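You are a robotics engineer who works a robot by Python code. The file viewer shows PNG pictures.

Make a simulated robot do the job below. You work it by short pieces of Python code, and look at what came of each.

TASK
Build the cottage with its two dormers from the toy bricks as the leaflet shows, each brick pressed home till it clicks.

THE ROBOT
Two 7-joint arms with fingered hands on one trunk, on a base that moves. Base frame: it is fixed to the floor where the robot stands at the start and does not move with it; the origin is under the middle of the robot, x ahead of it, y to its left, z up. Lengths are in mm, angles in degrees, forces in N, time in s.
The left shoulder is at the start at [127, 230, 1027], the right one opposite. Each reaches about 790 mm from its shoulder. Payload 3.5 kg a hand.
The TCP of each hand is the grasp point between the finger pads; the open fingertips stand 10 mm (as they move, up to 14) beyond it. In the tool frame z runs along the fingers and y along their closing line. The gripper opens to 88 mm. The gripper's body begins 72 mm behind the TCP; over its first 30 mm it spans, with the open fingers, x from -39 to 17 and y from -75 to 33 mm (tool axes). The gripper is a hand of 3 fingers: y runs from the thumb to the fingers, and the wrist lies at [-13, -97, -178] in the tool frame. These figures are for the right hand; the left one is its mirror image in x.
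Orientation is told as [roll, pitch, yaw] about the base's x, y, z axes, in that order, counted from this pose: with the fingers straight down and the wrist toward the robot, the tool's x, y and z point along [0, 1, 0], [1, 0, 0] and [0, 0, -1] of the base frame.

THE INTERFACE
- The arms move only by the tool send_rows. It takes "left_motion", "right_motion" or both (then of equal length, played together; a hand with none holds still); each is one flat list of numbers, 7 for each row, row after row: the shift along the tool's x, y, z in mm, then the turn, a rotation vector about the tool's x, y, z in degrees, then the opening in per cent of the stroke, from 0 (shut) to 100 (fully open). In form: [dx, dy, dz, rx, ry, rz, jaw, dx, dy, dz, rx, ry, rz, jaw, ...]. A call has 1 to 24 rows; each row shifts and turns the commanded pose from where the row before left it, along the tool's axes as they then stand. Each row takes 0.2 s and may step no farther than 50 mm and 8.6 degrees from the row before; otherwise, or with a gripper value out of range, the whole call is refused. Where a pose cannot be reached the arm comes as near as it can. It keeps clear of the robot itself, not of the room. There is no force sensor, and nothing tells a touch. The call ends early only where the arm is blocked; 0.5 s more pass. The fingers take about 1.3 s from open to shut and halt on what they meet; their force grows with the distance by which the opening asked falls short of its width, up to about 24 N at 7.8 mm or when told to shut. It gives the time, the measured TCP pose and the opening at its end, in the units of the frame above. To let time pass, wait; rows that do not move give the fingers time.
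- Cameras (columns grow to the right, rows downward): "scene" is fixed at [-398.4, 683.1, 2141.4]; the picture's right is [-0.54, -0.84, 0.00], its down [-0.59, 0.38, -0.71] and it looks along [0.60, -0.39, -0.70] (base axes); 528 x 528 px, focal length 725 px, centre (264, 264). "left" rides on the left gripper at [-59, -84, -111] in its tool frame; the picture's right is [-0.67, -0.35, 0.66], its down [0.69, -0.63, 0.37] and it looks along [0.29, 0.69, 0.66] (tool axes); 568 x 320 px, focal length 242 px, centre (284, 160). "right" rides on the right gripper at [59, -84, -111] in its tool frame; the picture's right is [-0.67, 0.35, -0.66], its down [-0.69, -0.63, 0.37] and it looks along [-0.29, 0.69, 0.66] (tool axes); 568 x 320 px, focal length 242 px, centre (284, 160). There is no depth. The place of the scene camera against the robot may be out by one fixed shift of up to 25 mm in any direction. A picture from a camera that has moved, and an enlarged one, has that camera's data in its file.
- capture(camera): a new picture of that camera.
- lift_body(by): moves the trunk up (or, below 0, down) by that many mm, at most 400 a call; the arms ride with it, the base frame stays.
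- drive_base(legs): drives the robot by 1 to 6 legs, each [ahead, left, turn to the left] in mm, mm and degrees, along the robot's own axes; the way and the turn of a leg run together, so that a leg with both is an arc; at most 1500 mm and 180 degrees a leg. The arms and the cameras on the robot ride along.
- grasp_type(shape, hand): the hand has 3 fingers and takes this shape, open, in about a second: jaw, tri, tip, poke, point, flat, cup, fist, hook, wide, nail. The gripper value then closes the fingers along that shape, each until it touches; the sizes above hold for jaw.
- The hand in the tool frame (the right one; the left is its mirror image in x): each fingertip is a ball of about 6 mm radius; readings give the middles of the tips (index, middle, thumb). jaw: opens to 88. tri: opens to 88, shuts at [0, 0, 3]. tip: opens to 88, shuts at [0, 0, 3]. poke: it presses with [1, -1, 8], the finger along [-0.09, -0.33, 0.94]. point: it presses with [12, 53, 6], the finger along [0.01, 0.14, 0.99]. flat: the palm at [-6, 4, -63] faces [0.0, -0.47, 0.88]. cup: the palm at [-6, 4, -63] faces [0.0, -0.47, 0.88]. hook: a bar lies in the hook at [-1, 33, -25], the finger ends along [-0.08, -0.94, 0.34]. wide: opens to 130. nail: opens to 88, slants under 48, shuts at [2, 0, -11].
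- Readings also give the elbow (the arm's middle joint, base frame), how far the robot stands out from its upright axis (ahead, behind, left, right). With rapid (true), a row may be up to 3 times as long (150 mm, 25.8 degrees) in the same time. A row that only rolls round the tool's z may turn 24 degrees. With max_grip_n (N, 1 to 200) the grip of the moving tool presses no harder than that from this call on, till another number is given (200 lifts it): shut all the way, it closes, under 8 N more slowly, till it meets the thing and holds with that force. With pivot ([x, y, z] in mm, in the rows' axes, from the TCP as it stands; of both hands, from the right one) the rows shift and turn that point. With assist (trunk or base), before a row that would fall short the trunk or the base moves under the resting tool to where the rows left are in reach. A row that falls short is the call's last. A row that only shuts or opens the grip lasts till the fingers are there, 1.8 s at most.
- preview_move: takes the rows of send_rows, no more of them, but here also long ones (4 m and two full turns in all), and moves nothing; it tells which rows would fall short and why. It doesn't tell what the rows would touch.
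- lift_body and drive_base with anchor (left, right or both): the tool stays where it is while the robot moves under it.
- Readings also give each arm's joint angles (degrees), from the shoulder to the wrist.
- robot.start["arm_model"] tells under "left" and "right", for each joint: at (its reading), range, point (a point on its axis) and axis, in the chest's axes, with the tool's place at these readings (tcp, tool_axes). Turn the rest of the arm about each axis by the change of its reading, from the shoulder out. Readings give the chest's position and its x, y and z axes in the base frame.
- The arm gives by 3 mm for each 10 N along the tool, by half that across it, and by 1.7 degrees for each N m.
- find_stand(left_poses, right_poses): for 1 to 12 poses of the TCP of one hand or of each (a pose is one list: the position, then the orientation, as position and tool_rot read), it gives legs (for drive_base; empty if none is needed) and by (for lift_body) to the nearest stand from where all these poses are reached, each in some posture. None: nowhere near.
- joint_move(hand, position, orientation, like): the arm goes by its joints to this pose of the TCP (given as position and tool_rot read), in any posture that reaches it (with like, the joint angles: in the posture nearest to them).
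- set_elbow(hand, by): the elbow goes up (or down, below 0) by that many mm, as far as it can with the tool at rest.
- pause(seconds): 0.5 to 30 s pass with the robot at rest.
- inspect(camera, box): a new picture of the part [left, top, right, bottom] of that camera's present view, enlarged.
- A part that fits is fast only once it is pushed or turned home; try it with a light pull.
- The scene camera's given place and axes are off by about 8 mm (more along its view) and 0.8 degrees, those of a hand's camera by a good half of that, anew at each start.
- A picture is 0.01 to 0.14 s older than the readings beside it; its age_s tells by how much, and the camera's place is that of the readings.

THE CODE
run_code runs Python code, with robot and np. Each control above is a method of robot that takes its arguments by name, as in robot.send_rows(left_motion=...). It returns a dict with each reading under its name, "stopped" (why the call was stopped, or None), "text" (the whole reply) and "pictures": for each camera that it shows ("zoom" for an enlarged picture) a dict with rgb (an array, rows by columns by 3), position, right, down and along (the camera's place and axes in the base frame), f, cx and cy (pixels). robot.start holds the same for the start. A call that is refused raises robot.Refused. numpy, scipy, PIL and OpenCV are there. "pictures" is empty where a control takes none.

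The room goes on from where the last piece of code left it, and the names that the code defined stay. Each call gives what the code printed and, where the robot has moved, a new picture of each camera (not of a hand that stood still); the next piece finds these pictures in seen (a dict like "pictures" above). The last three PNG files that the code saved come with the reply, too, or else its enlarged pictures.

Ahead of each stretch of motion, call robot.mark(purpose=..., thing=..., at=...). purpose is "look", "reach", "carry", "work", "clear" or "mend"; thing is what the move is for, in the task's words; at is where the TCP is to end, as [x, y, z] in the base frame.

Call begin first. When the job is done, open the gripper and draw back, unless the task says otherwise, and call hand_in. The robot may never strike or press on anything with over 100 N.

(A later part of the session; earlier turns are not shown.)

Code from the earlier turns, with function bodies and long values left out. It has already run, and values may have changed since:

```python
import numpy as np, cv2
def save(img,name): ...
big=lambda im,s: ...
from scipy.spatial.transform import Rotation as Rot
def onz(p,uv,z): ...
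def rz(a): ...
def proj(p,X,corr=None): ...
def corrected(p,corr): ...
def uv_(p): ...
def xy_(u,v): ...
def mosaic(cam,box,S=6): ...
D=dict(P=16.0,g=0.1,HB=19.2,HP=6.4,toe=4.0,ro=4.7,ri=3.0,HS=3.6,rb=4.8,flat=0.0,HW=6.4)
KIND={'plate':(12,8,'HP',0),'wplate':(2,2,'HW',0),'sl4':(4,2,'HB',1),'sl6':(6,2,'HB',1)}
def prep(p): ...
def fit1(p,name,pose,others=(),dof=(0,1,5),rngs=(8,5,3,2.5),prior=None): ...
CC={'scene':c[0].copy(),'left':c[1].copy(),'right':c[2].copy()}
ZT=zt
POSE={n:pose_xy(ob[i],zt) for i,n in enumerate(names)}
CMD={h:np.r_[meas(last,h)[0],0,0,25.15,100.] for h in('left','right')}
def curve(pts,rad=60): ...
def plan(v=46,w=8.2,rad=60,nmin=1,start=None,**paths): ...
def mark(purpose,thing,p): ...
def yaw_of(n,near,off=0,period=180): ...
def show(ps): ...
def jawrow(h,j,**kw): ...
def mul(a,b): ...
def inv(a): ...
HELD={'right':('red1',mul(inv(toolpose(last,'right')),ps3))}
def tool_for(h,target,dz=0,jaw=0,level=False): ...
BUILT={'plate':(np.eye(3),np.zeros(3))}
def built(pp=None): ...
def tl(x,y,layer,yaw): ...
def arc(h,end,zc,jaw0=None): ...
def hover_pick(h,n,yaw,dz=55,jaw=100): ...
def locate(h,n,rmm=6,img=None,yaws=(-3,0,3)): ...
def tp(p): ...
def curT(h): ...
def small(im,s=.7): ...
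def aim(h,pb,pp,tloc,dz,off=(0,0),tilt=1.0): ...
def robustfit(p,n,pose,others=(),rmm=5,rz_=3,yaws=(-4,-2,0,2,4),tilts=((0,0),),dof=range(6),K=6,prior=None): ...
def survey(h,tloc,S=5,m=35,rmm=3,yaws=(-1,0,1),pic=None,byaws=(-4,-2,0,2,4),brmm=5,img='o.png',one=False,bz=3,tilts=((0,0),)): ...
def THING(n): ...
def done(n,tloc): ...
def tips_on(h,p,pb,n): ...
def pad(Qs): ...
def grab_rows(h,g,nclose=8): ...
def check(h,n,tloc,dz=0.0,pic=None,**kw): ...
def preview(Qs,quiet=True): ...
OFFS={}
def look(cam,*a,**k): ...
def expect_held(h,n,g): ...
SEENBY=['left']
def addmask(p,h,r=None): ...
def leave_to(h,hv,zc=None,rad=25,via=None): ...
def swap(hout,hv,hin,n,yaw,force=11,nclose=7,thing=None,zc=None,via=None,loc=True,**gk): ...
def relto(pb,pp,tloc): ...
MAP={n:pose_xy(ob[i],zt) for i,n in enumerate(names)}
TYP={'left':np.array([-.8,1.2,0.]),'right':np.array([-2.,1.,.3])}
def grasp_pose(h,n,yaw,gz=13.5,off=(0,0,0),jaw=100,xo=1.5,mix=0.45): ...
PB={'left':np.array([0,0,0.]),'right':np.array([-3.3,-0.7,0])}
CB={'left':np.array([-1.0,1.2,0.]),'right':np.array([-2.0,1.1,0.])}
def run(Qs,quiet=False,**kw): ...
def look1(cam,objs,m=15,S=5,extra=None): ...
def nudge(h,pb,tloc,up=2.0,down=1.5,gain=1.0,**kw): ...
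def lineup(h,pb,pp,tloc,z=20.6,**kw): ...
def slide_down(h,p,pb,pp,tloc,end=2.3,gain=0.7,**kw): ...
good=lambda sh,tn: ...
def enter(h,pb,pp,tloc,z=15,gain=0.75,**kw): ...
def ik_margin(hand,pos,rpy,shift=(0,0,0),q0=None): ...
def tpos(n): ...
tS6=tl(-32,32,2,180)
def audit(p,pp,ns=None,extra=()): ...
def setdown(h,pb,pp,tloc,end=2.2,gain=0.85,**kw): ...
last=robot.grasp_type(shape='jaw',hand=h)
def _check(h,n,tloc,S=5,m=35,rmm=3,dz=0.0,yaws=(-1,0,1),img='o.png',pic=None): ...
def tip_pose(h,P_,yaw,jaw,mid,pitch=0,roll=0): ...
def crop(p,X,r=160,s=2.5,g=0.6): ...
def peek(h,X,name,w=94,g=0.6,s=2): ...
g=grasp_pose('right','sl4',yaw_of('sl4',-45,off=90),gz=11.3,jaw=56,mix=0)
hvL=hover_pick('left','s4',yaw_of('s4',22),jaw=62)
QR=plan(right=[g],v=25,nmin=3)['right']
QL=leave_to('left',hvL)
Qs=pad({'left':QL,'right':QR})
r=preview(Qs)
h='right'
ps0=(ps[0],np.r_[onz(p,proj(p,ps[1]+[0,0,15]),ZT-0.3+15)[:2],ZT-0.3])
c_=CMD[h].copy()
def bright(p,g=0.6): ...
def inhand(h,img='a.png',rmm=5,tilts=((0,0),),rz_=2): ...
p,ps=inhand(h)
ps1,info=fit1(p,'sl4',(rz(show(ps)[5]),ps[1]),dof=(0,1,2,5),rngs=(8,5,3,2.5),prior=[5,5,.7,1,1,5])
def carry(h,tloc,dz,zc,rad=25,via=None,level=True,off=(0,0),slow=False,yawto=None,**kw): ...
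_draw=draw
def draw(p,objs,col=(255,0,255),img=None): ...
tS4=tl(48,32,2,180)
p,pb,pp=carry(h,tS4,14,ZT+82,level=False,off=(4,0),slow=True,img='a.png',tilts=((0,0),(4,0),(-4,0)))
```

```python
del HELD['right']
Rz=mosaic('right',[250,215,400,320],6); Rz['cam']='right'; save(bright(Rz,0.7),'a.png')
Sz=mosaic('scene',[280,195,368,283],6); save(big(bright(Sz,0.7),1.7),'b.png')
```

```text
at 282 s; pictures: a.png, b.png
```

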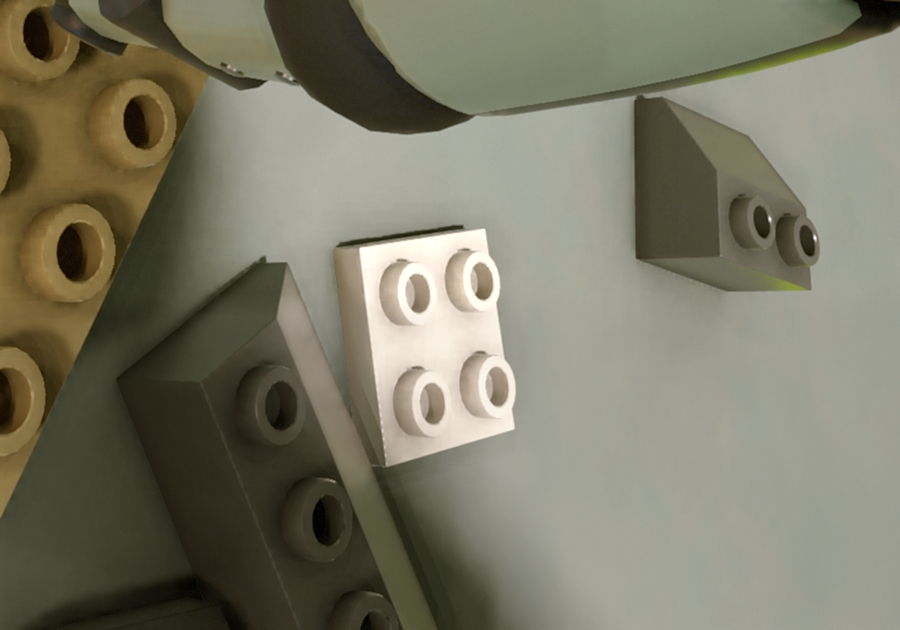

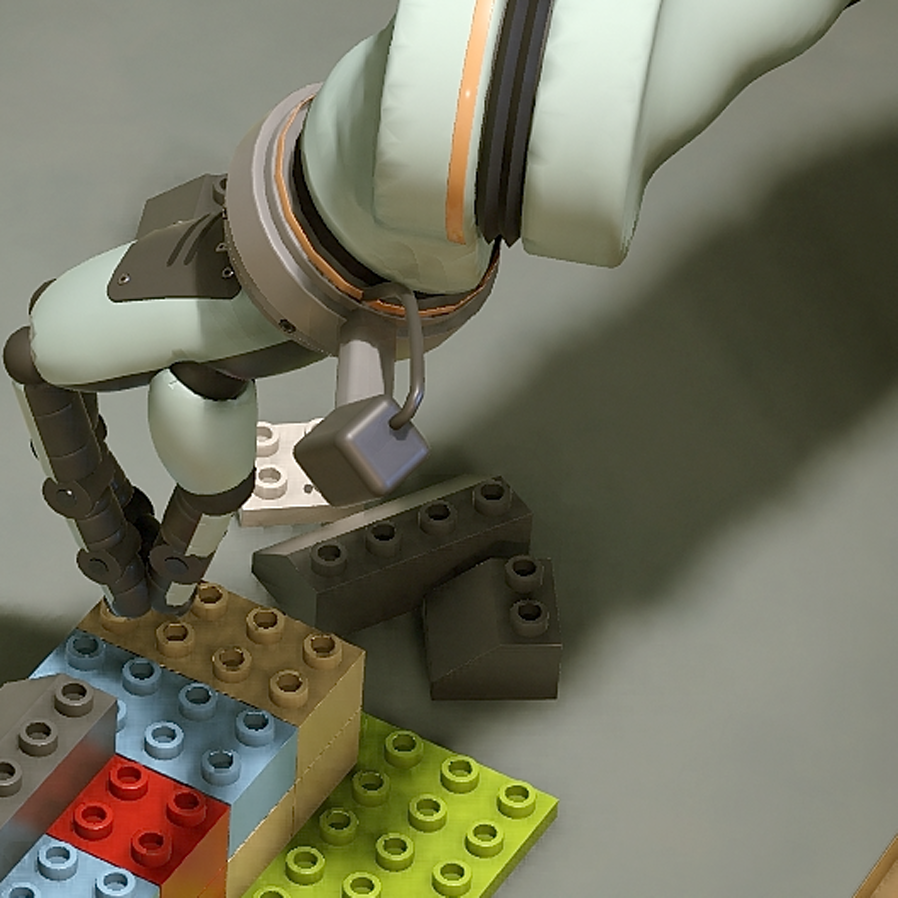

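```python
Sc_=corrected(Sz,CC['scene']); prep(Sc_)
a=onz(Sc_,(330/1.7,555/1.7),ZT+23); b=onz(Sc_,(492/1.7,493/1.7),ZT+23); yw=np.degrees(np.arctan2(*(a-b)[1::-1])); c_=(a+b)/2-rz(yw)[:,1]*8
print(a,b,yw)
ps0=(rz(yw),np.r_[c_[:2],ZT]); Rc_=corrected(Rz,CC['right']); Rc_['raw']=Rz; prep(Rc_)
oth=[('s2',POSE['s2']),('wplate',POSE['wplate'])]+built()
res_={}
for nm,pc in(('scene',Sc_),('right',Rc_)):
    for n,p0 in(('sl4',ps0),('s2',POSE['s2']),('wplate',POSE['wplate'])):
        if nm=='right' and n=='s2': continue
        ps,info=robustfit(pc,n,p0,oth+[('sl4',ps0)],dof=(0,1,3,4,5) if n=='sl4' else (0,1,5),rmm=6,rz_=0,yaws=(-6,-3,0,3,6)); print(nm,n,show(ps),uv_(ps[1]),info); res_[nm,n]=ps
save(big(draw(Sc_,[(n,res_['scene',n]) for n in('sl4','s2','wplate')]),1.7),'a.png')
```

```text
[ 682.31 -147.79  855.68] [ 678.43 -195.59  855.68] 85.35402746004361
scene sl4 [ 688.87 -172.69  832.68    0.22   -0.22   84.51] [ 547.42 -452.43] {'n': 302, 'inl': 254, 'med': 0.41, 'sc': [0.73, 0.73, 0.73, 0.73]}
scene s2 [ 649.45 -174.71  832.68    0.      0.    147.95] [ 510.97 -437.29] {'n': 196, 'inl': 155, 'med': 0.42, 'sc': [0.66, 0.66, 0.66, 0.66]}
scene wplate [ 728.7  -171.51  832.68    0.      0.    -27.94] [ 583.88 -468.52] {'n': 125, 'inl': 108, 'med': 0.38, 'sc': [0.41, 0.39, 0.39, 0.39]}
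right sl4 [ 688.44 -172.31  832.68   -0.29    0.03   84.5 ] [ 547.2  -451.91] {'n': 213, 'inl': 165, 'med': 0.56, 'sc': [0.64, 0.64, 0.63, 0.63]}
right wplate [ 728.24 -170.98  832.68    0.      0.    -28.11] [ 583.69 -467.83] {'n': 221, 'inl': 212, 'med': 0.32, 'sc': [0.8, 0.8, 0.8, 0.8]}
at 282 s; pictures: a.png
```

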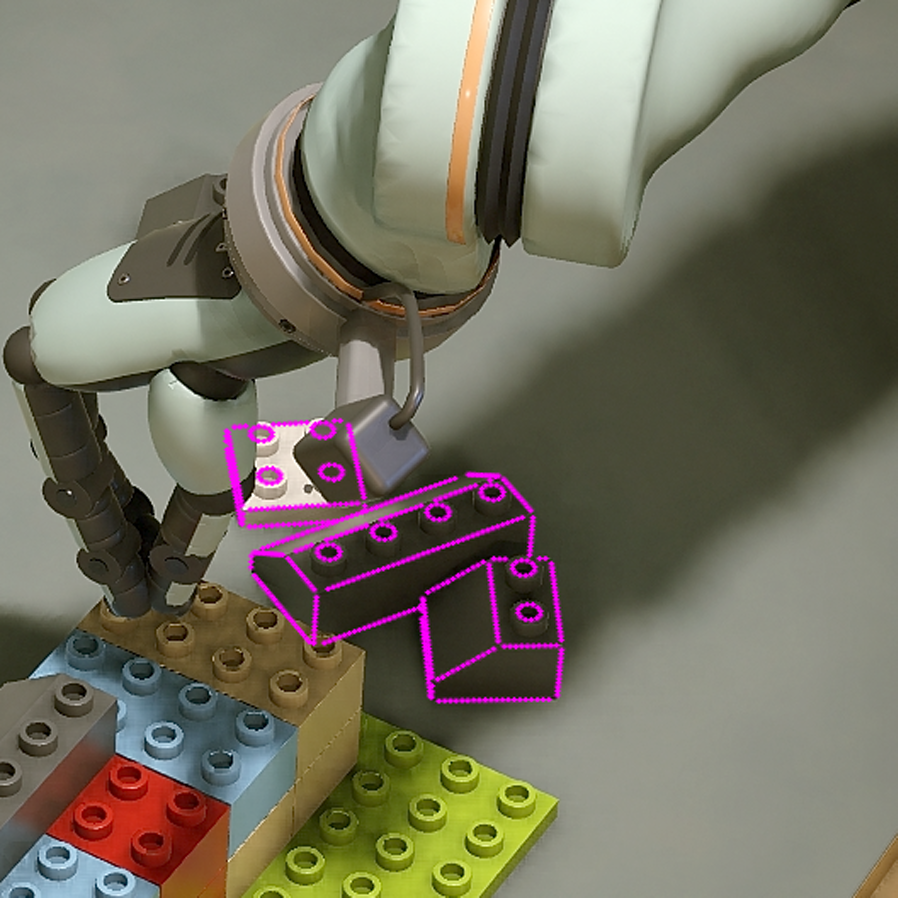

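```python
POSE['sl4']=(rz(84.5),np.array([688.6,-172.5,ZT])); MAP['sl4']=POSE['sl4']
POSE['s2']=(rz(147.95),np.array([649.0,-174.4,ZT])); MAP['s2']=POSE['s2']
TYP['right']=np.array([-1.2,4.5,-1.5])
h='right'; hv=hover_pick(h,'sl4',84.5,dz=58,jaw=88); hv[:3]-=TYP[h]+[0,0,-1]
a=CMD[h].copy(); a[2]+=10; a[4]=0; a[6]=40; a[:2]+=(hv[:2]-a[:2])*0.25; a[5]+=12
Q=plan(right=[a,hv],rad=40)['right']; r=preview({h:np.vstack([Q,hv-[0,0,58,0,0,0,0]])}); assert 'every row' in r['text']
mark('mend','2x4 roof slope',POSE['sl4'][1]+[0,0,14]); run({h:Q})
locate(h,'sl4',img='a.png')
```

```text
10 rows: every row is in reach
right t=284.5 pos[ 690.6 -174.8  906.7] rot[ 0.3 -0.5 84.8] d[ 0.8   2.2  -0.48] [ 0.3 -0.5  0.3] w=72.4 tips[[5.3, 42.6, 2.7], [-9.4, 42.4, 2.6], [-0.8, -42.6, 1.6]] elbow(uv)[ 293. -738.] 1067.3
sl4 was [ 688.6  -172.5   832.68    0.      0.     84.5 ] seen [ 688.35 -172.98  832.6     0.      0.     84.69] {'n': 364, 'inl': 331, 'med': 0.32}
at 285 s; pictures: scene, right, a.png
```

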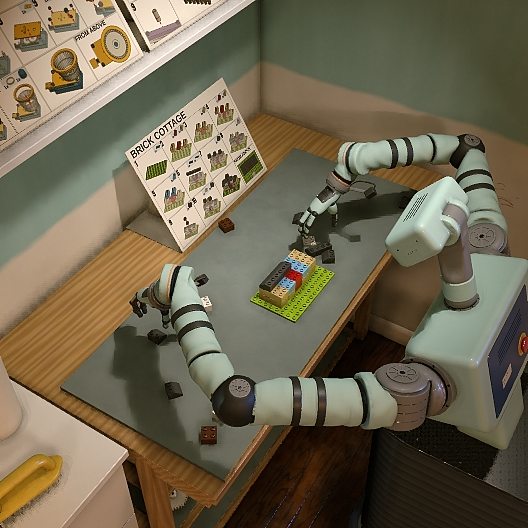

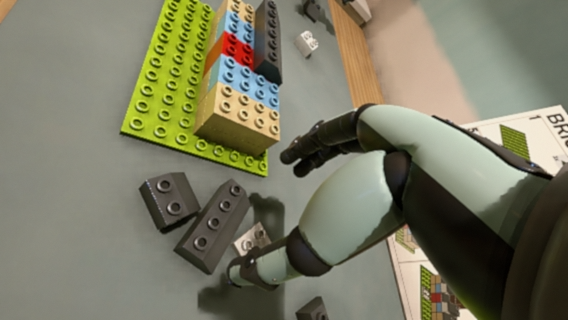

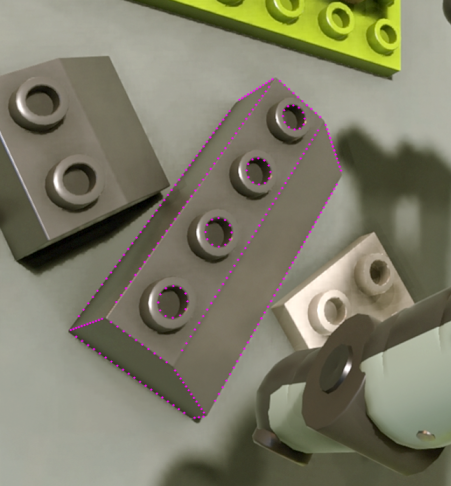

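```python
g=grasp_pose(h,'sl4',84.7,gz=13.6,off=(0,3.8,0),jaw=90,mix=0.15); expect_held(h,'sl4',g)
run({h:grab_rows(h,g,7)},max_grip_n=12); p,ps=inhand(h)
```

```text
right t=287.7 pos[ 683.2 -173.7  846.7] rot[ 0.3 -0.2 84.7] d[-0.46  2.03 -1.19] [ 0.3 -0.2  0. ] w=58.8 tips[[5.1, 36.5, 3.6], [-9.3, 36.6, 3.5], [0.0, -35.8, 3.6]] elbow(uv)[ 292. -742.] 1044.5
sl4 [ 688.53 -174.02  833.32   -0.03    0.43   83.75] {'n': 288, 'inl': 249, 'med': 0.31, 'sc': [0.8, 0.8, 0.8, 0.8]} in hand [ -4.53   0.56  12.58 179.73  -0.67  90.94]
tips in brick frame (z over its top): [[35.7, 10.2, -9.3], [36.0, -4.2, -9.2], [-36.5, 3.9, -10.1]] T-cmd [ 0.36  1.51 -1.98]
at 288 s; pictures: scene, right, a.png
```

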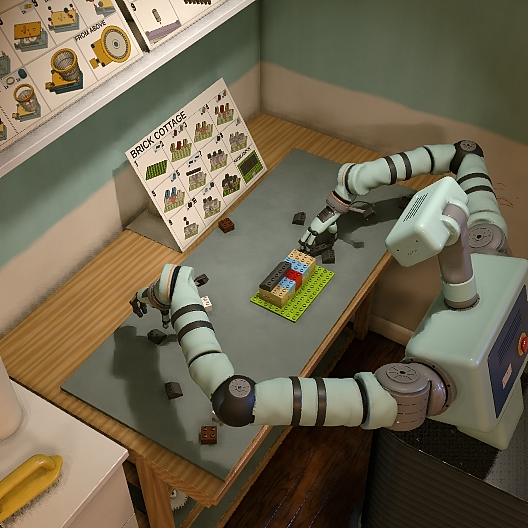

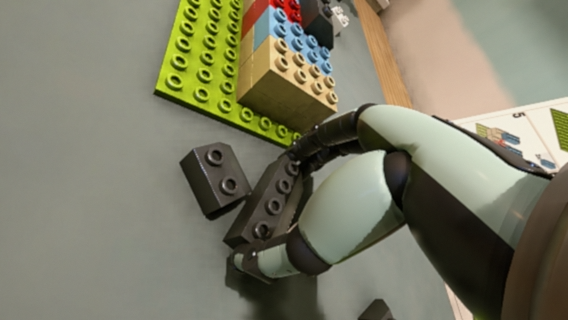

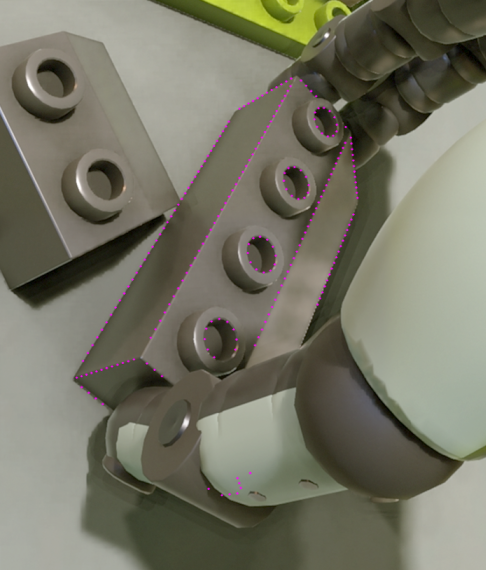

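```python
def tilted(t,ang,pivot,dz):
    Rm=Rot.from_rotvec(np.radians(ang)).as_matrix(); c0=t[1]+np.array(pivot,float); return (Rm@t[0],c0+Rm@(t[1]-c0)+np.array(dz,float))
tT=tilted(tS4,[0,14,0],(31.8,0,0),(0.3,0,3.0)); print(tT[1]-tS4[1])
ps1,info=fit1(p,'sl4',(rz(show(ps)[5]),ps[1]),dof=(0,1,2,5),rngs=(8,5,3,2.5),prior=[5,5,.7,1,1,5]); HELD[h]=('sl4',mul(inv(tp(p)),ps1))
CB['right']=np.array([-0.5,2.5,-1.5])
p,pb,pp=carry(h,tT,11,ZT+98,level=False,img='a.png',rad=20)
```

```text
[ 1.24  0.   10.69]
8 rows: every row is in reach
right t=289.8 pos[662.3 -77.  911.8] rot[  0.2 -14.3 114.6] d[ 1.04  4.42 -1.28] [ 0.17 -0.06  0.01] w=58.7 tips[[5.1, 36.5, 3.6], [-9.3, 36.6, 3.5], [0.0, -35.8, 3.6]] elbow(uv)[ 363. -686.] 1015.7
sl4 {'n': 284, 'inl': 245, 'med': 0.45, 'sc': [0.76, 0.76, 0.76, 0.76]} in hand [ -4.65   0.91  12.95 179.91  -0.47  90.89]
plate [615.1  -41.71 832.4    0.13  -0.06 -66.31] {'n': 1661, 'inl': 1448, 'med': 0.45} T-cmd [ 0.28  5.   -2.52]
>> vs slot: shift [-2.88  1.28 10.17] turn [-0.4  -0.21  0.06]
at 290 s; pictures: scene, right, a.png
```

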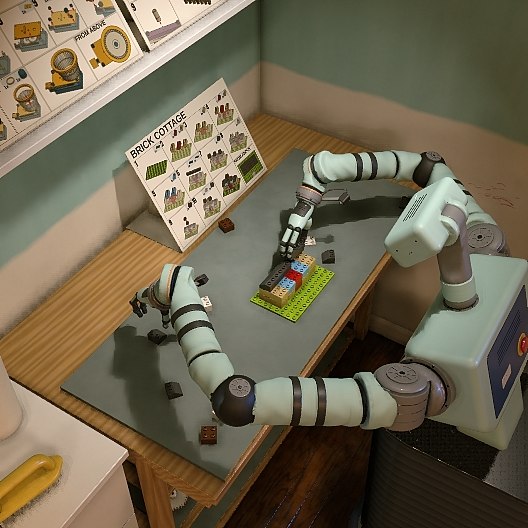

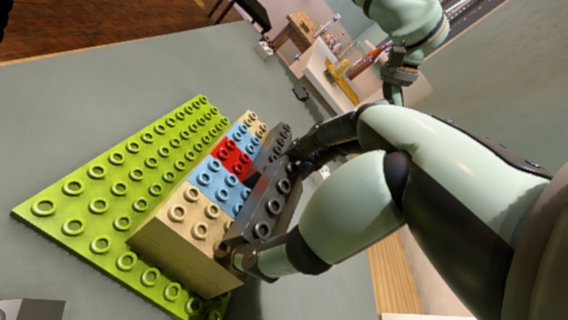

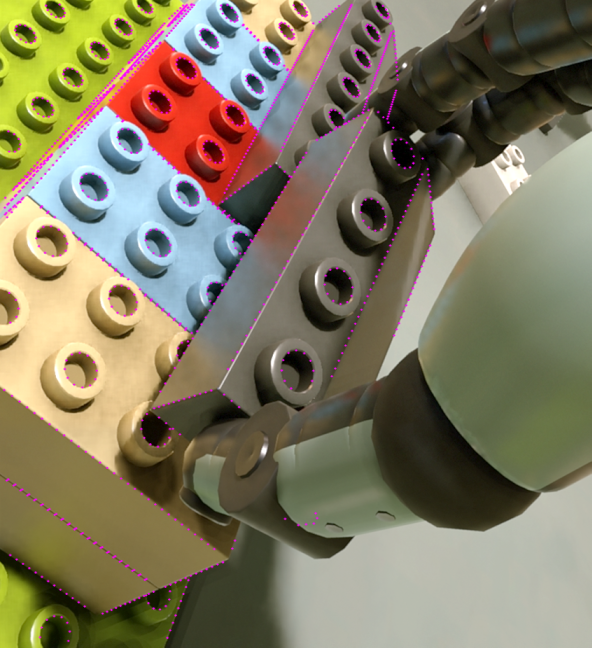

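```python
run({h:np.array([aim(h,pb,pp,tT,z,off=(-0.15,0.1)) for z in(6,2.5,0.2)])})
p,pb,pp=survey(h,tT,rmm=3,one=True,brmm=2.5,byaws=(-1,0,1),bz=3,img='a.png'); sh,tn=relto(pb,pp,tT)
```

```text
right t=290.7 pos[660.7 -78.4 902.1] rot[ -0.2 -14.6 114.7] d[-0.53  6.06 -0.97] [ 0.18 -0.16  0.07] w=58.7 tips[[5.1, 36.5, 3.6], [-9.3, 36.6, 3.5], [0.0, -35.8, 3.6]] elbow(uv)[ 362. -689.] 1012.6
sl4 {'n': 286, 'inl': 244, 'med': 0.5, 'sc': [0.76, 0.76, 0.76, 0.76]} in hand [ -4.68   0.95  12.98 179.93  -0.49  90.88]
plate [613.1  -42.72 832.64   0.13   0.04 -66.31] {'n': 1336, 'inl': 1155, 'med': 0.46} T-cmd [-1.91  4.59 -1.86]
>> vs slot: shift [-0.94  0.18  0.69] turn [-0.05 -0.02  0.05]
at 291 s; pictures: scene, right, a.png
```

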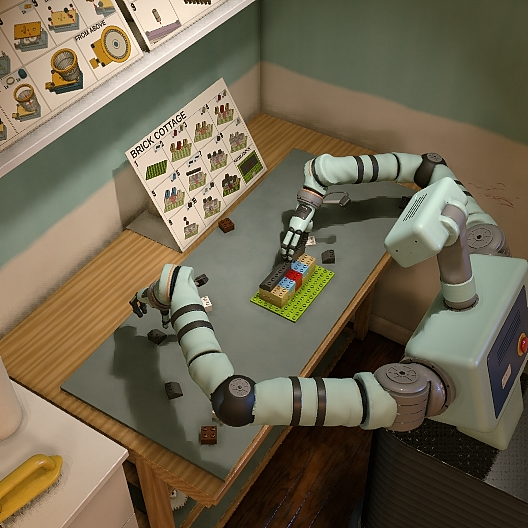

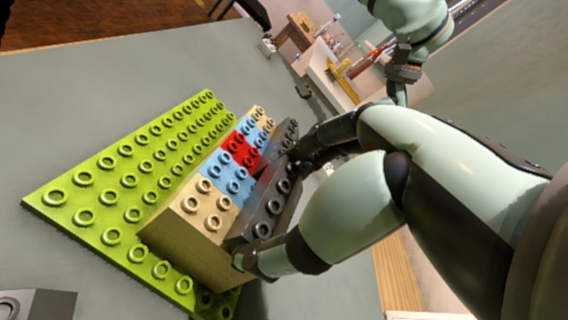

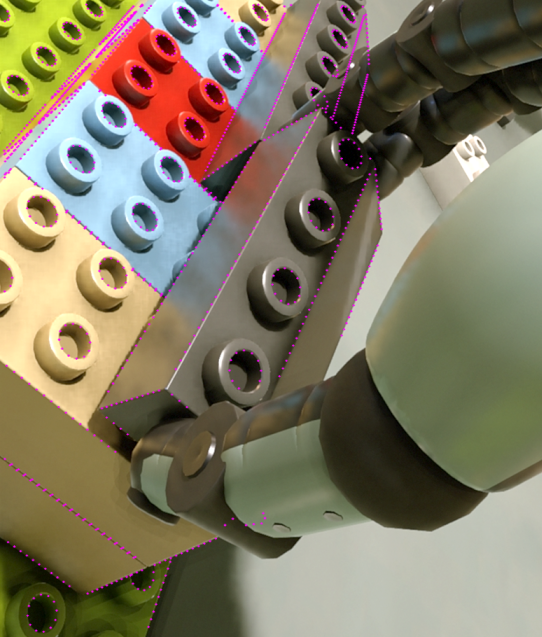

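```python
run({h:np.array([aim(h,pb,pp,tT,z,off=(0.35,0.05),tilt=0) for z in(1.2,0.0)])})
p,pb,pp=survey(h,tT,rmm=3,one=True,brmm=2.5,byaws=(-1,0,1),bz=3,img='a.png'); sh,tn=relto(pb,pp,tT)
if -0.35<sh[0]<1.2 and abs(sh[1])<0.8:
    jawrow(h,88); del HELD[h]
    p,pb,sh,tn=check(h,'sl4',tS4,dz=4,img='a.png')
```

```text
right t=291.4 pos[660.8 -79.4 902.9] rot[ -0.2 -14.5 114.7] d[-0.83  6.29  0.52] [ 0.18 -0.06  0.12] w=58.7 tips[[5.1, 36.5, 3.6], [-9.3, 36.6, 3.5], [0.0, -35.8, 3.6]] elbow(uv)[ 361. -691.] 1010.6
sl4 {'n': 281, 'inl': 242, 'med': 0.48, 'sc': [0.77, 0.77, 0.77, 0.77]} in hand [ -4.69   0.96  12.99 179.87  -0.46  90.87]
plate [614.59 -42.43 831.87   0.04  -0.1  -66.28] {'n': 1420, 'inl': 1236, 'med': 0.46} T-cmd [-0.46  4.76 -1.83]
>> vs slot: shift [ 0.61 -0.14  0.7 ] turn [0.01 0.   0.02]
right t=292.5 pos[660.8 -79.4 902.9] rot[ -0.2 -14.5 114.7] d[-0.83  6.29  0.52] [ 0.18 -0.06  0.12] w=76.7 tips[[5.0, 45.2, 3.1], [-8.4, 44.7, 2.7], [-0.5, -45.8, 1.7]] elbow(uv)[ 361. -691.] 1010.6
plate [614.57 -42.46 832.05   0.12  -0.12 -66.31] {'n': 1029, 'inl': 884, 'med': 0.45}
>> sl4 {'n': 322, 'inl': 299, 'med': 0.36, 'sc': [0.85, 0.85, 0.85, 0.85]} vs slot: shift [ 0.6  -0.17  4.06] turn [-0.79  0.11 -0.19]
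at 293 s; pictures: scene, right, a.png
```

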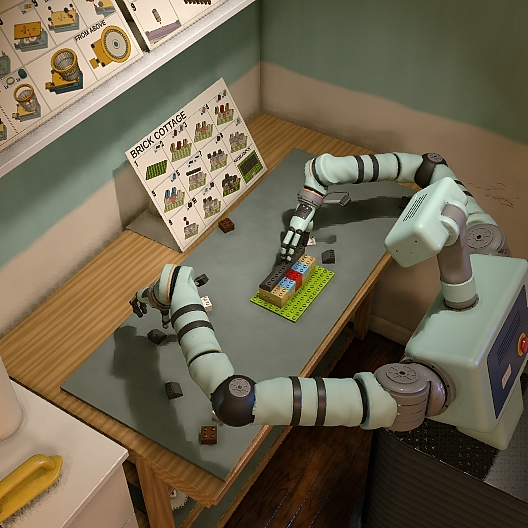

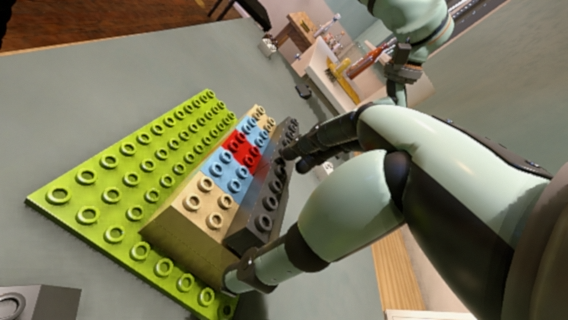

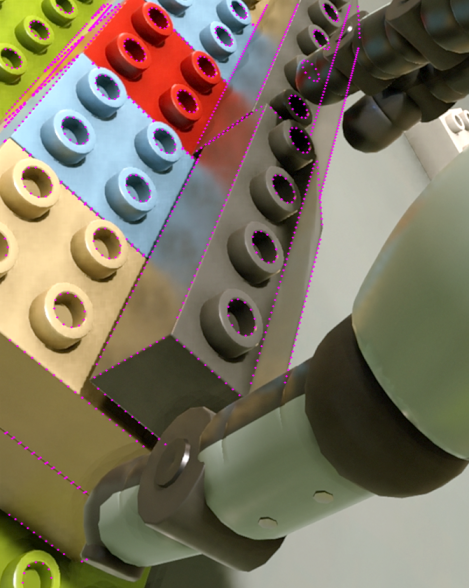

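```python
n='sl4'; mid=(2.6,-0.3,3.0); yw=show(POSE['plate'])[5]+180-8.9
OFFS[h]=0.5*OFFS[h]+0.5*np.array([0.7,-4.6,2.0])
def ridge(pb,z,y=1.0,x=0): return pb[1]+pb[0]@[x,y,D['HB']+6]+[0,0,z]
up=tip_pose(h,ridge(pb,9),yw,88,mid); a=(CMD[h]+up)/2; a[2]=CMD[h][2]+11; s_=up.copy(); s_[6]=23
mark('work',THING(n),up-[0,0,12,0,0,0,0])
run({h:np.array([a,up,s_])},quiet=True)
p,pb,sh,tn=check(h,n,tS4,dz=4,img='a.png'); tips_on(h,p,pb,n)
```

```text
Traceback (most recent call last):
  File "code121", line 7, in <module>
    run({h:np.array([a,up,s_])},quiet=True)
    ~~~^^^^^^^^^^^^^^^^^^^^^^^^^^^^^^^^^^^^
  File "code81", line 6, in run
    return _run(Qs,quiet=quiet,**kw)
  File "code17", line 45, in run
    r=robot.send_rows(**{h+'_motion':torows(CMD[h],np.array(Q)[k]) for h,Q in Qs.items()},**kw); last=r
Refused: row 1 steps farther than a row can; nothing moved
at 293 s; pictures: scene
```

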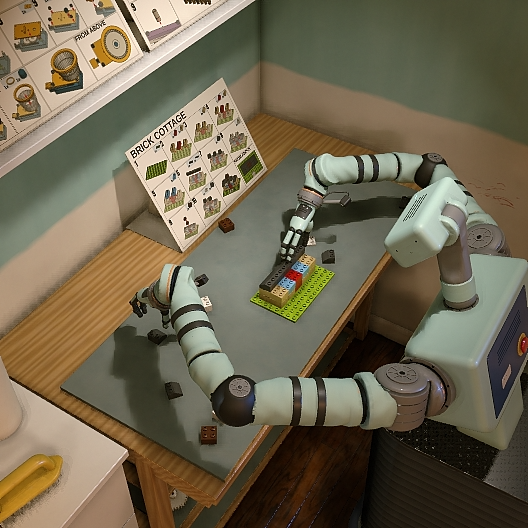

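```python
q0=CMD[h].copy(); Q=[]
for s,dz in((.3,.55),(.65,.9),(1,1)):
    a=q0+(up-q0)*s; a[2]=q0[2]+(up[2]-q0[2])*dz; Q.append(a)
run({h:np.array(Q+[s_])},quiet=True)
p,pb,sh,tn=check(h,n,tS4,dz=4,img='a.png'); tips_on(h,p,pb,n)
```

```text
plate [614.48 -41.75 831.98   0.16   0.01 -66.29] {'n': 1028, 'inl': 868, 'med': 0.5}
>> sl4 {'n': 297, 'inl': 253, 'med': 0.37, 'sc': [0.69, 0.69, 0.69, 0.69]} vs slot: shift [ 0.22 -0.46  3.95] turn [-1.71  0.08  0.04]
tips in brick frame (z over its top): [[11.4, 1.7, 15.3], [13.4, -13.1, 15.3], [-16.6, 0.9, 16.8]] T-cmd [ 0.45  3.87 -1.93]
at 295 s; pictures: scene, right, a.png
```

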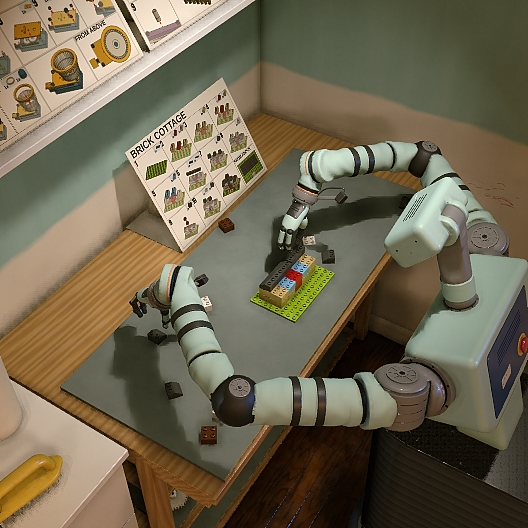

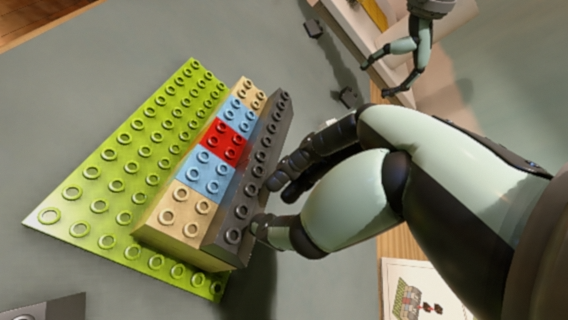

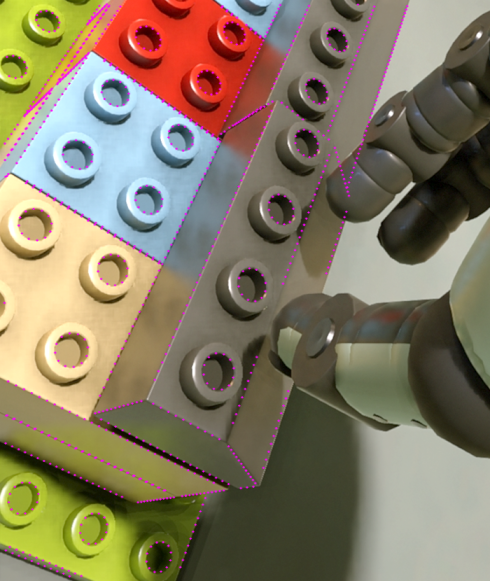

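```python
def tipsB(h,p,pb,n):
    M_=mul(inv(pb),tp(p)); return np.array([M_[0]@t+M_[1] for t in last[h+'_fingertips']])-[0,0,D[KIND[n][2]]]
def press_rel(h,p,pb,n,tloc,target,use=(0,2),depth=10,jaw=None,dpitch=0):
    # bring the mean of the chosen tips over target (brick frame, z over its top) and push to depth under the seat
    tb=tipsB(h,p,pb,n)[list(use)].mean(0); seat=mul(POSE['plate'],tloc); top=np.array([0,0,D[KIND[n][2]]])
    cur=pb[1]+pb[0]@(tb+top); d=seat[1]+seat[0]@(np.array(target,float)+top)-cur; dzb=pb[1][2]-seat[1][2]
    q0=CMD[h].copy(); q0[:2]+=d[:2]; q0[4]+=dpitch
    if jaw is not None: q0[6]=jaw
    zs=[dzb+3.5,dzb-0.5]+list(np.linspace(dzb-0.5,-depth,int(np.ceil((dzb+depth)/4.2))+1)[1:])
    run({h:np.array([q0+[0,0,min(0,d[2]+z),0,0,0,0] for z in zs])})
    p,pb,sh,tn=check(h,n,tloc,dz=0.5,img='a.png'); tips_on(h,p,pb,n); return p,pb,sh,tn
p,pb,sh,tn=press_rel(h,p,pb,n,tS4,(0,0.0,6),depth=10,jaw=28,dpitch=-1.5)
```

```text
right t=296.8 pos[664.8 -70.9 905.4] rot[ -0.2  -1.3 104.7] d[-0.26  4.32  9.73] [-0.2   0.2  -0.09] w=24.5 tips[[5.3, 18.3, 4.2], [-9.3, 18.9, 3.7], [-1.6, -18.5, 1.7]] elbow(uv)[ 378. -669.] 1047.6
plate [614.19 -42.97 832.91   0.12   0.01 -66.18] {'n': 947, 'inl': 790, 'med': 0.47}
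>> sl4 {'n': 296, 'inl': 257, 'med': 0.37, 'sc': [0.72, 0.72, 0.72, 0.72]} vs slot: shift [ 0.33 -0.06  0.25] turn [-0.11 -0.42 -0.09]
tips in brick frame (z over its top): [[20.4, -0.0, 4.7], [18.7, -14.5, 5.3], [-17.0, -1.1, 6.2]] T-cmd [-0.69  3.33  9.5 ]
at 297 s; pictures: scene, right, a.png
```

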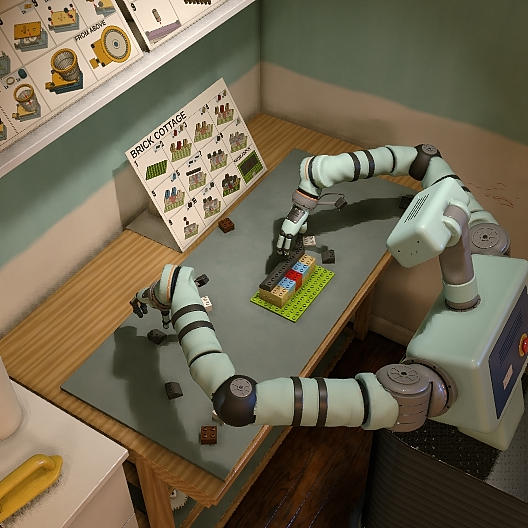

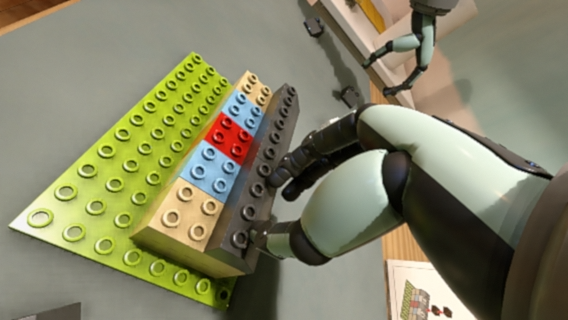

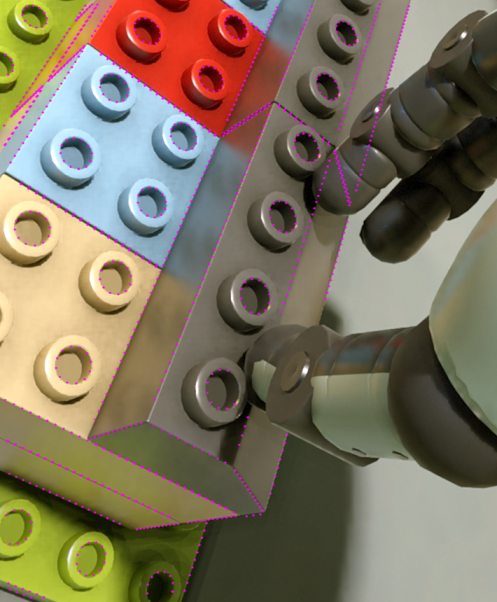

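```python
seat=mul(POSE['plate'],tS4); _=peek(h,seat[1]+seat[0]@[-32,3,0],'a.png',s=1.6)
```

```text
at 297 s; pictures: a.png
```

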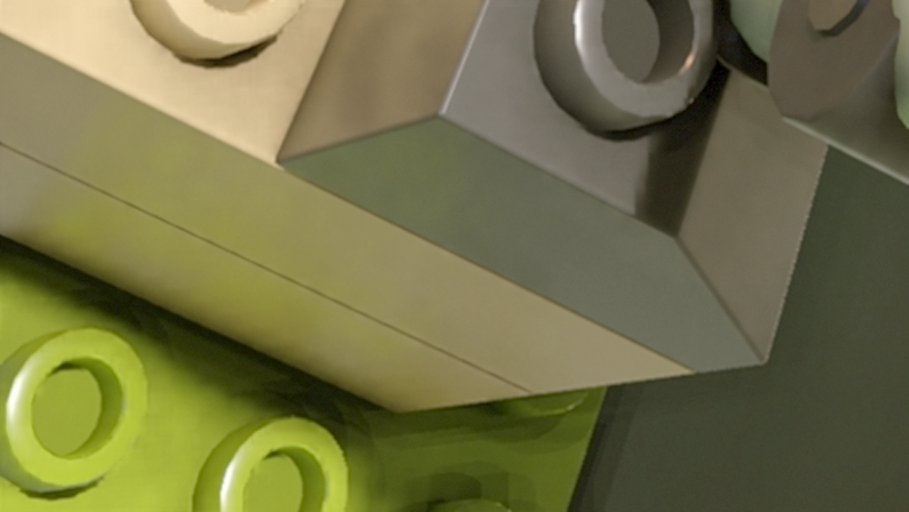

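```python
done('sl4',tS4)
def slope_off(h,n,yaw,thumb_y=-0.5):
    # offset (brick frame) that puts the thumb at thumb_y; grasp_pose adds xo=0 here
    return (0,thumb_y,0)
hvR=hover_pick('right','s3',yaw_of('s3',-45),jaw=62); hvR[:3]-=[0,3.5,-2]
Q=leave_to('right',hvR); r=preview({'right':np.vstack([Q,hvR-[0,0,58,0,0,0,0]])}); print(len(Q))
locate('left','s4',img='b.png')
```

```text
22 rows: every row is in reach
21
s4 was [655.12 311.59 832.68   0.     0.    21.84] seen [655.92 312.07 831.6    0.     0.    21.74] {'n': 199, 'inl': 168, 'med': 0.35}
at 297 s; pictures: scene, b.png
```

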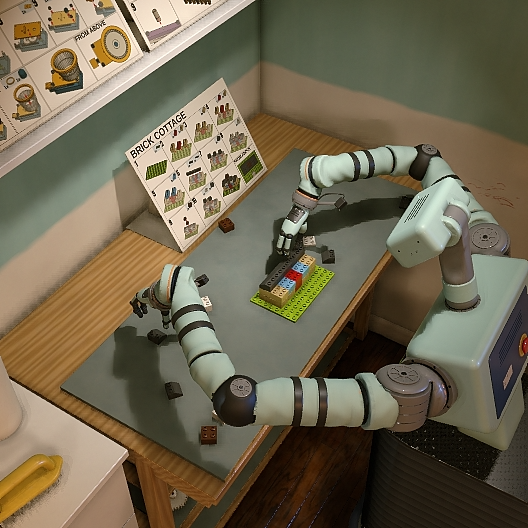

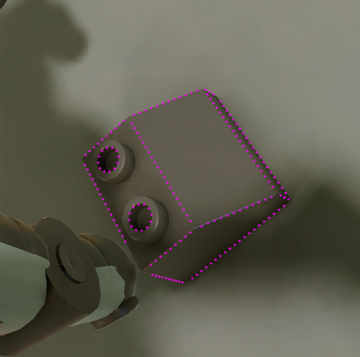

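```python
swap('right',hvR,'left','s4',22,loc=False,gz=12,off=(0,-0.7,0),xo=0,jaw=58,mix=0.25,force=11)
```

```text
21 rows: every row is in reach
right t=301.3 pos[ 813.5 -197.7  900.8] rot[ -0.1   0.4 -45.5] d[ 0.72  4.33 -2.88] [-0.1  0.4  0.1] w=57.2 tips[[4.5, 32.9, 3.8], [-8.7, 33.0, 5.2], [-0.2, -32.9, 3.4]] elbow(uv)[ 383. -620.] 1139.1
left t=301.3 pos[658.  310.2 844.8] rot[-0.1  0.1 21.6] d[-0.38  1.02 -0.07] [-0.1   0.1  -0.14] w=27.2 tips[[-4.7, 18.3, 3.4], [8.8, 19.5, 3.4], [-0.7, -20.0, 1.4]] elbow(uv)[389. 176.] 1022.6
s4 [657.41 313.46 831.18   0.73   0.13  21.99] {'n': 89, 'inl': 59, 'med': 0.37, 'sc': [0.55, 0.55, 0.55, 0.55]} in hand [   0.65    2.45   11.99 -179.27    0.02   89.6 ]
tips in brick frame (z over its top): [[15.8, -5.4, -10.0], [17.1, 8.1, -10.2], [-22.5, -1.1, -8.1]] T-cmd [-2.97  2.79 -1.7 ]
at 301 s; pictures: scene, right, left, a.png
```

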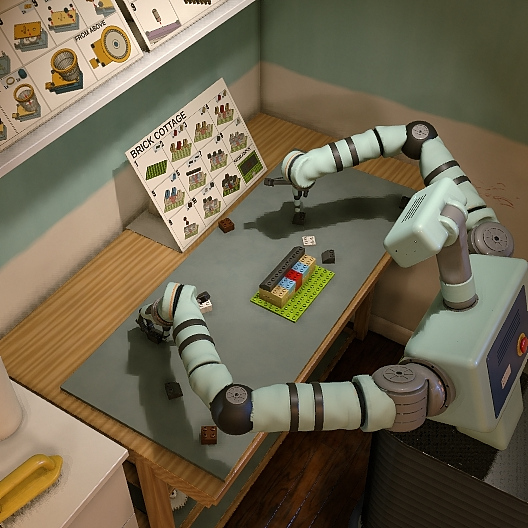

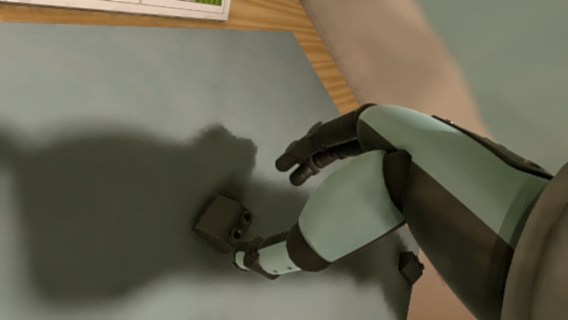

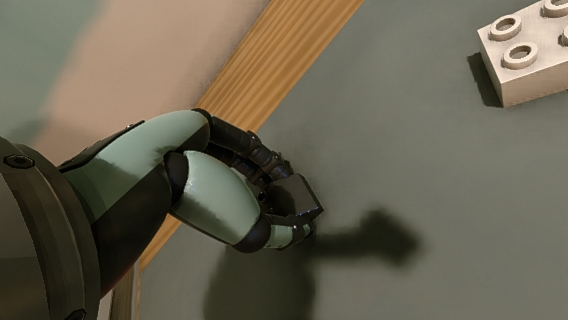

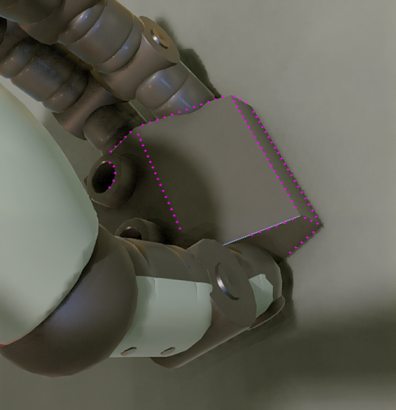

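```python
import inspect as _i
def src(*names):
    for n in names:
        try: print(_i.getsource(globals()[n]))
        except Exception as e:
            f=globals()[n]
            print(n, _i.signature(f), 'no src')
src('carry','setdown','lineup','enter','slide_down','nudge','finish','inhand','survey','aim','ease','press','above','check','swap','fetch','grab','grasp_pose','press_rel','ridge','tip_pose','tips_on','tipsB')
print(CMD); print(HELD); print(BUILT.keys())
```

```text
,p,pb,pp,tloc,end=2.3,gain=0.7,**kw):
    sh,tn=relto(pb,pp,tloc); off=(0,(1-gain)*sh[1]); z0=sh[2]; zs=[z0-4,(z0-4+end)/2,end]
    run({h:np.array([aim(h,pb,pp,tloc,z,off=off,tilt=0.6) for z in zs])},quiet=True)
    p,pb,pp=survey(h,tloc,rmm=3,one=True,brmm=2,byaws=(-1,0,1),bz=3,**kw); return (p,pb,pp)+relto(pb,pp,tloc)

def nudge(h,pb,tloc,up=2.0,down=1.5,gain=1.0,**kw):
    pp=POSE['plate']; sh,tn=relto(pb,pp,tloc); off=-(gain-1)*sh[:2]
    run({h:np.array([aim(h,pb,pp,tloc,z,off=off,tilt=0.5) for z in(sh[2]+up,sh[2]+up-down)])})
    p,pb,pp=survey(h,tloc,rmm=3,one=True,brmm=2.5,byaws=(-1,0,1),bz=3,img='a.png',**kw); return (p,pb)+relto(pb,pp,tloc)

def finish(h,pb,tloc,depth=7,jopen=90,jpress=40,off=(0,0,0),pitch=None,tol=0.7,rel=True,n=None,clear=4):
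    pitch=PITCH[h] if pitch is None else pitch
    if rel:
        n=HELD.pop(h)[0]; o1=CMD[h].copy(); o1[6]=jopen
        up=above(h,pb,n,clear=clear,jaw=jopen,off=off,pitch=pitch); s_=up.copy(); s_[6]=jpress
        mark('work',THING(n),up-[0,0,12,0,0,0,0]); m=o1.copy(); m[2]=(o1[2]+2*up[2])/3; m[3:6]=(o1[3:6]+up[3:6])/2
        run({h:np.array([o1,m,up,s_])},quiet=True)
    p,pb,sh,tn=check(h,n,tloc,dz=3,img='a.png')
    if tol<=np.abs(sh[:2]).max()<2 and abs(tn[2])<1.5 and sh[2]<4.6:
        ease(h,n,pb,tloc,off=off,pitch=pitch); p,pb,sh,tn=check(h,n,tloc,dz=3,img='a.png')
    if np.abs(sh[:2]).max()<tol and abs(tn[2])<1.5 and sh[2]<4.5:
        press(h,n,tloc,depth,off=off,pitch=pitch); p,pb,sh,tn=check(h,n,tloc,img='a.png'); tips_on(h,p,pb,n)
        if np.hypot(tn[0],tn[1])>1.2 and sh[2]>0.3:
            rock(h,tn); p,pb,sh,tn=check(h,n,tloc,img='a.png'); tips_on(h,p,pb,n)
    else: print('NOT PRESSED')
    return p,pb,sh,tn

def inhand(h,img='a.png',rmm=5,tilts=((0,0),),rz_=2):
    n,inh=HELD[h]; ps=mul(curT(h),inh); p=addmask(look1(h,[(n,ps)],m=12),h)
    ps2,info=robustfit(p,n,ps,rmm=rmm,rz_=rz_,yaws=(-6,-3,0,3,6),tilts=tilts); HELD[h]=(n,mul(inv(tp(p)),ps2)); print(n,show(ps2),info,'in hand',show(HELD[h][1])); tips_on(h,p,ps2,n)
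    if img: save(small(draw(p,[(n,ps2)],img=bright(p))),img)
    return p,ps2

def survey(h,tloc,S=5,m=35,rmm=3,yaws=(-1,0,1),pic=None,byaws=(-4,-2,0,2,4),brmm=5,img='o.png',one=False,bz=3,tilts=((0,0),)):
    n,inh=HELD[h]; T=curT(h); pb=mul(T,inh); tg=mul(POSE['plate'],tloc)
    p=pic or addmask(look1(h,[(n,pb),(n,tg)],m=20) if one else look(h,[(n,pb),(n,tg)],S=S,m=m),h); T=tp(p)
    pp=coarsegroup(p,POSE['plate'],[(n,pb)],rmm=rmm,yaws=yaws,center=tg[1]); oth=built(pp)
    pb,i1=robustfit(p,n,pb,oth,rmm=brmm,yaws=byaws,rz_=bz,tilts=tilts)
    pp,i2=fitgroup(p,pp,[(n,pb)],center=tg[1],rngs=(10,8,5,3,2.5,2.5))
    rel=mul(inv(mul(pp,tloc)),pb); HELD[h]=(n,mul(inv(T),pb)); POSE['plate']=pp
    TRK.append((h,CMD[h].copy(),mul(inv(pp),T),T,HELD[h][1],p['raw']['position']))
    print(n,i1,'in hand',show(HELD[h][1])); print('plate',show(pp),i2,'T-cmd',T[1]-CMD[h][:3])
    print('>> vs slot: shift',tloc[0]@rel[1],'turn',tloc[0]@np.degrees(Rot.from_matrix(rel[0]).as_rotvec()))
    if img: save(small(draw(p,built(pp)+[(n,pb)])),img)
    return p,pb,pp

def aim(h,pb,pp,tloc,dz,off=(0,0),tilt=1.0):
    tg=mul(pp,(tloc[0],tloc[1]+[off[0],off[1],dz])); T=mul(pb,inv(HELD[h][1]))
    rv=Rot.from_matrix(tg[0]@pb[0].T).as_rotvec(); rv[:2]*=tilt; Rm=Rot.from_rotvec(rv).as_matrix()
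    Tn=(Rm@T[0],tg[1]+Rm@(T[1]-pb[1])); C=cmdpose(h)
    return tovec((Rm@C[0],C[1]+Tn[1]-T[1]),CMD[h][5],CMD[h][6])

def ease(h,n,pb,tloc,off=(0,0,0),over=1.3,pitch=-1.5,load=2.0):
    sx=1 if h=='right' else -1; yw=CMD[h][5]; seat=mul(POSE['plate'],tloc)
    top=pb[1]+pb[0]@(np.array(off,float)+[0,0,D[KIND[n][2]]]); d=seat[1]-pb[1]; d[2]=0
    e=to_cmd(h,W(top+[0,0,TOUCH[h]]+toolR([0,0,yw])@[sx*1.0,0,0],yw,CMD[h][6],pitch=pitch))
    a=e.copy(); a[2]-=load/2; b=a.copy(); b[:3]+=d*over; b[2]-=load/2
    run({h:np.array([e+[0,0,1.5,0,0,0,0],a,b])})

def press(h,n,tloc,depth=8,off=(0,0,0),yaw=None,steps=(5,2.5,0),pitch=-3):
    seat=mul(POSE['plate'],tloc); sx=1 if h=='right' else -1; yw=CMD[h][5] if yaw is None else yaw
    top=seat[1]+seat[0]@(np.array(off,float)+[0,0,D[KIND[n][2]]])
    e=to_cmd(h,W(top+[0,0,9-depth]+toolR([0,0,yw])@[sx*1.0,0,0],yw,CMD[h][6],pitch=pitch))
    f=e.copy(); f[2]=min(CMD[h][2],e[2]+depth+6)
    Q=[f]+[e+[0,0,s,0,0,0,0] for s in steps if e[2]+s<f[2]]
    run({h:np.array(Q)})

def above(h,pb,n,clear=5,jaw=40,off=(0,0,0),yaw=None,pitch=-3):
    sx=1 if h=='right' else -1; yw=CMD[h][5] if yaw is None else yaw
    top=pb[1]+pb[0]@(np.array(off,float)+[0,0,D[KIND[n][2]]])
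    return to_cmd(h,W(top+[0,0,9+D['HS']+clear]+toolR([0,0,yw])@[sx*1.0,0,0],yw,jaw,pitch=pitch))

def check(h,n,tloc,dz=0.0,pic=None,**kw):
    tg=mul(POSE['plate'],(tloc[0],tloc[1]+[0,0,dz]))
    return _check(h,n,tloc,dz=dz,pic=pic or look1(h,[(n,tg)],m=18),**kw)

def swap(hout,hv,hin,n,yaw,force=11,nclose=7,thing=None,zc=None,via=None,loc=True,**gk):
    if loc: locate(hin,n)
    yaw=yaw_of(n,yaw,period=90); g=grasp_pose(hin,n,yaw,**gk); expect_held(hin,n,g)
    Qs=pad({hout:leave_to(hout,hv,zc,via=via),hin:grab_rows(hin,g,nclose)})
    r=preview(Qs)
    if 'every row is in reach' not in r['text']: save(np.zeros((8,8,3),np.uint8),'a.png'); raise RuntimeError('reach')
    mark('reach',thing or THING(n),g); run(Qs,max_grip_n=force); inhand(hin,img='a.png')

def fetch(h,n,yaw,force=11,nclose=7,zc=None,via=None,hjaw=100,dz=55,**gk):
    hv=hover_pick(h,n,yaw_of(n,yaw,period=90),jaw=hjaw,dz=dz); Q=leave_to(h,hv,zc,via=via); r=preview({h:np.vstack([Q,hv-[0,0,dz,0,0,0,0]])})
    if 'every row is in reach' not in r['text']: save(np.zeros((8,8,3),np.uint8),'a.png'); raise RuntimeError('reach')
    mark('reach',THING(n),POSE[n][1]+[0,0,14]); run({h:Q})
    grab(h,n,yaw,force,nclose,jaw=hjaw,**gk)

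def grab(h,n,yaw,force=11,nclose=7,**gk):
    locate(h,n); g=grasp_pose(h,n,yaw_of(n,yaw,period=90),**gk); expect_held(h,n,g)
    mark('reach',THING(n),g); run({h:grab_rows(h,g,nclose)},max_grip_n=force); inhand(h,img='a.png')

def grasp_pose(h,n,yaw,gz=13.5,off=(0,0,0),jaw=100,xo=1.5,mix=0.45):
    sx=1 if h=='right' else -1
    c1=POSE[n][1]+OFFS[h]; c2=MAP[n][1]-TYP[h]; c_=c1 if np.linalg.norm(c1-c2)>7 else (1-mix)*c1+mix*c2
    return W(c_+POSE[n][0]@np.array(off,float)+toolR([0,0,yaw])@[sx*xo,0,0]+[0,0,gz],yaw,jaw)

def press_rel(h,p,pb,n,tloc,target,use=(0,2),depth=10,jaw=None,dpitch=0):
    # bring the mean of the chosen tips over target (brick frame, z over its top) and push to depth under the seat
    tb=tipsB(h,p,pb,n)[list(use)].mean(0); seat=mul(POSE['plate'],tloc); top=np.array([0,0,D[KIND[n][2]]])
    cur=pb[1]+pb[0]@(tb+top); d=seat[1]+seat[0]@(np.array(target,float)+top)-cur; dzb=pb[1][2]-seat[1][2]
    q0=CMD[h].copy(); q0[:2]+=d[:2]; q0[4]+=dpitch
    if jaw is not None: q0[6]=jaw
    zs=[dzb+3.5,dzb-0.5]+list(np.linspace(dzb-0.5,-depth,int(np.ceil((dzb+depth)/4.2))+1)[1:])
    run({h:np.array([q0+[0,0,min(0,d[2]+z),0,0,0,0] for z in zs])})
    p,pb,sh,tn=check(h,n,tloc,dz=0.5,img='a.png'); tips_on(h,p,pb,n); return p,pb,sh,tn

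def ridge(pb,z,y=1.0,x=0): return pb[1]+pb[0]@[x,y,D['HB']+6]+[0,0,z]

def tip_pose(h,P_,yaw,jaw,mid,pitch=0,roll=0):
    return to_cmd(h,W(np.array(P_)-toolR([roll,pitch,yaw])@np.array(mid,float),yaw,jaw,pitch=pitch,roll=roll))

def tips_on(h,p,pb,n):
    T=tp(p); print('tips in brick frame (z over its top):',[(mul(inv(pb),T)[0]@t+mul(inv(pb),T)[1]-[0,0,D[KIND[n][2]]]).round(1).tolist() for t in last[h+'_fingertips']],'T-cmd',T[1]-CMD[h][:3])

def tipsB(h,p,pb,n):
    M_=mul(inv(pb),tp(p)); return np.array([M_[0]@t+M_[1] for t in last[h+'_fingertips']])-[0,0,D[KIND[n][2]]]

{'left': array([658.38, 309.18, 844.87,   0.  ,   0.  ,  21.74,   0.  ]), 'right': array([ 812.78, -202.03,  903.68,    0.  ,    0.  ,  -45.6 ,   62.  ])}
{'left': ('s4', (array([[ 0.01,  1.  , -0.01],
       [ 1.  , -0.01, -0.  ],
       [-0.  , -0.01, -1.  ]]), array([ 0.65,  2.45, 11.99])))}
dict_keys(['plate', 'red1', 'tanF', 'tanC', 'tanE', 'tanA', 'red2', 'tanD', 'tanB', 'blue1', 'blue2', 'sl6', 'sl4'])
at 301 s; pictures: none, as the robot has not moved
```

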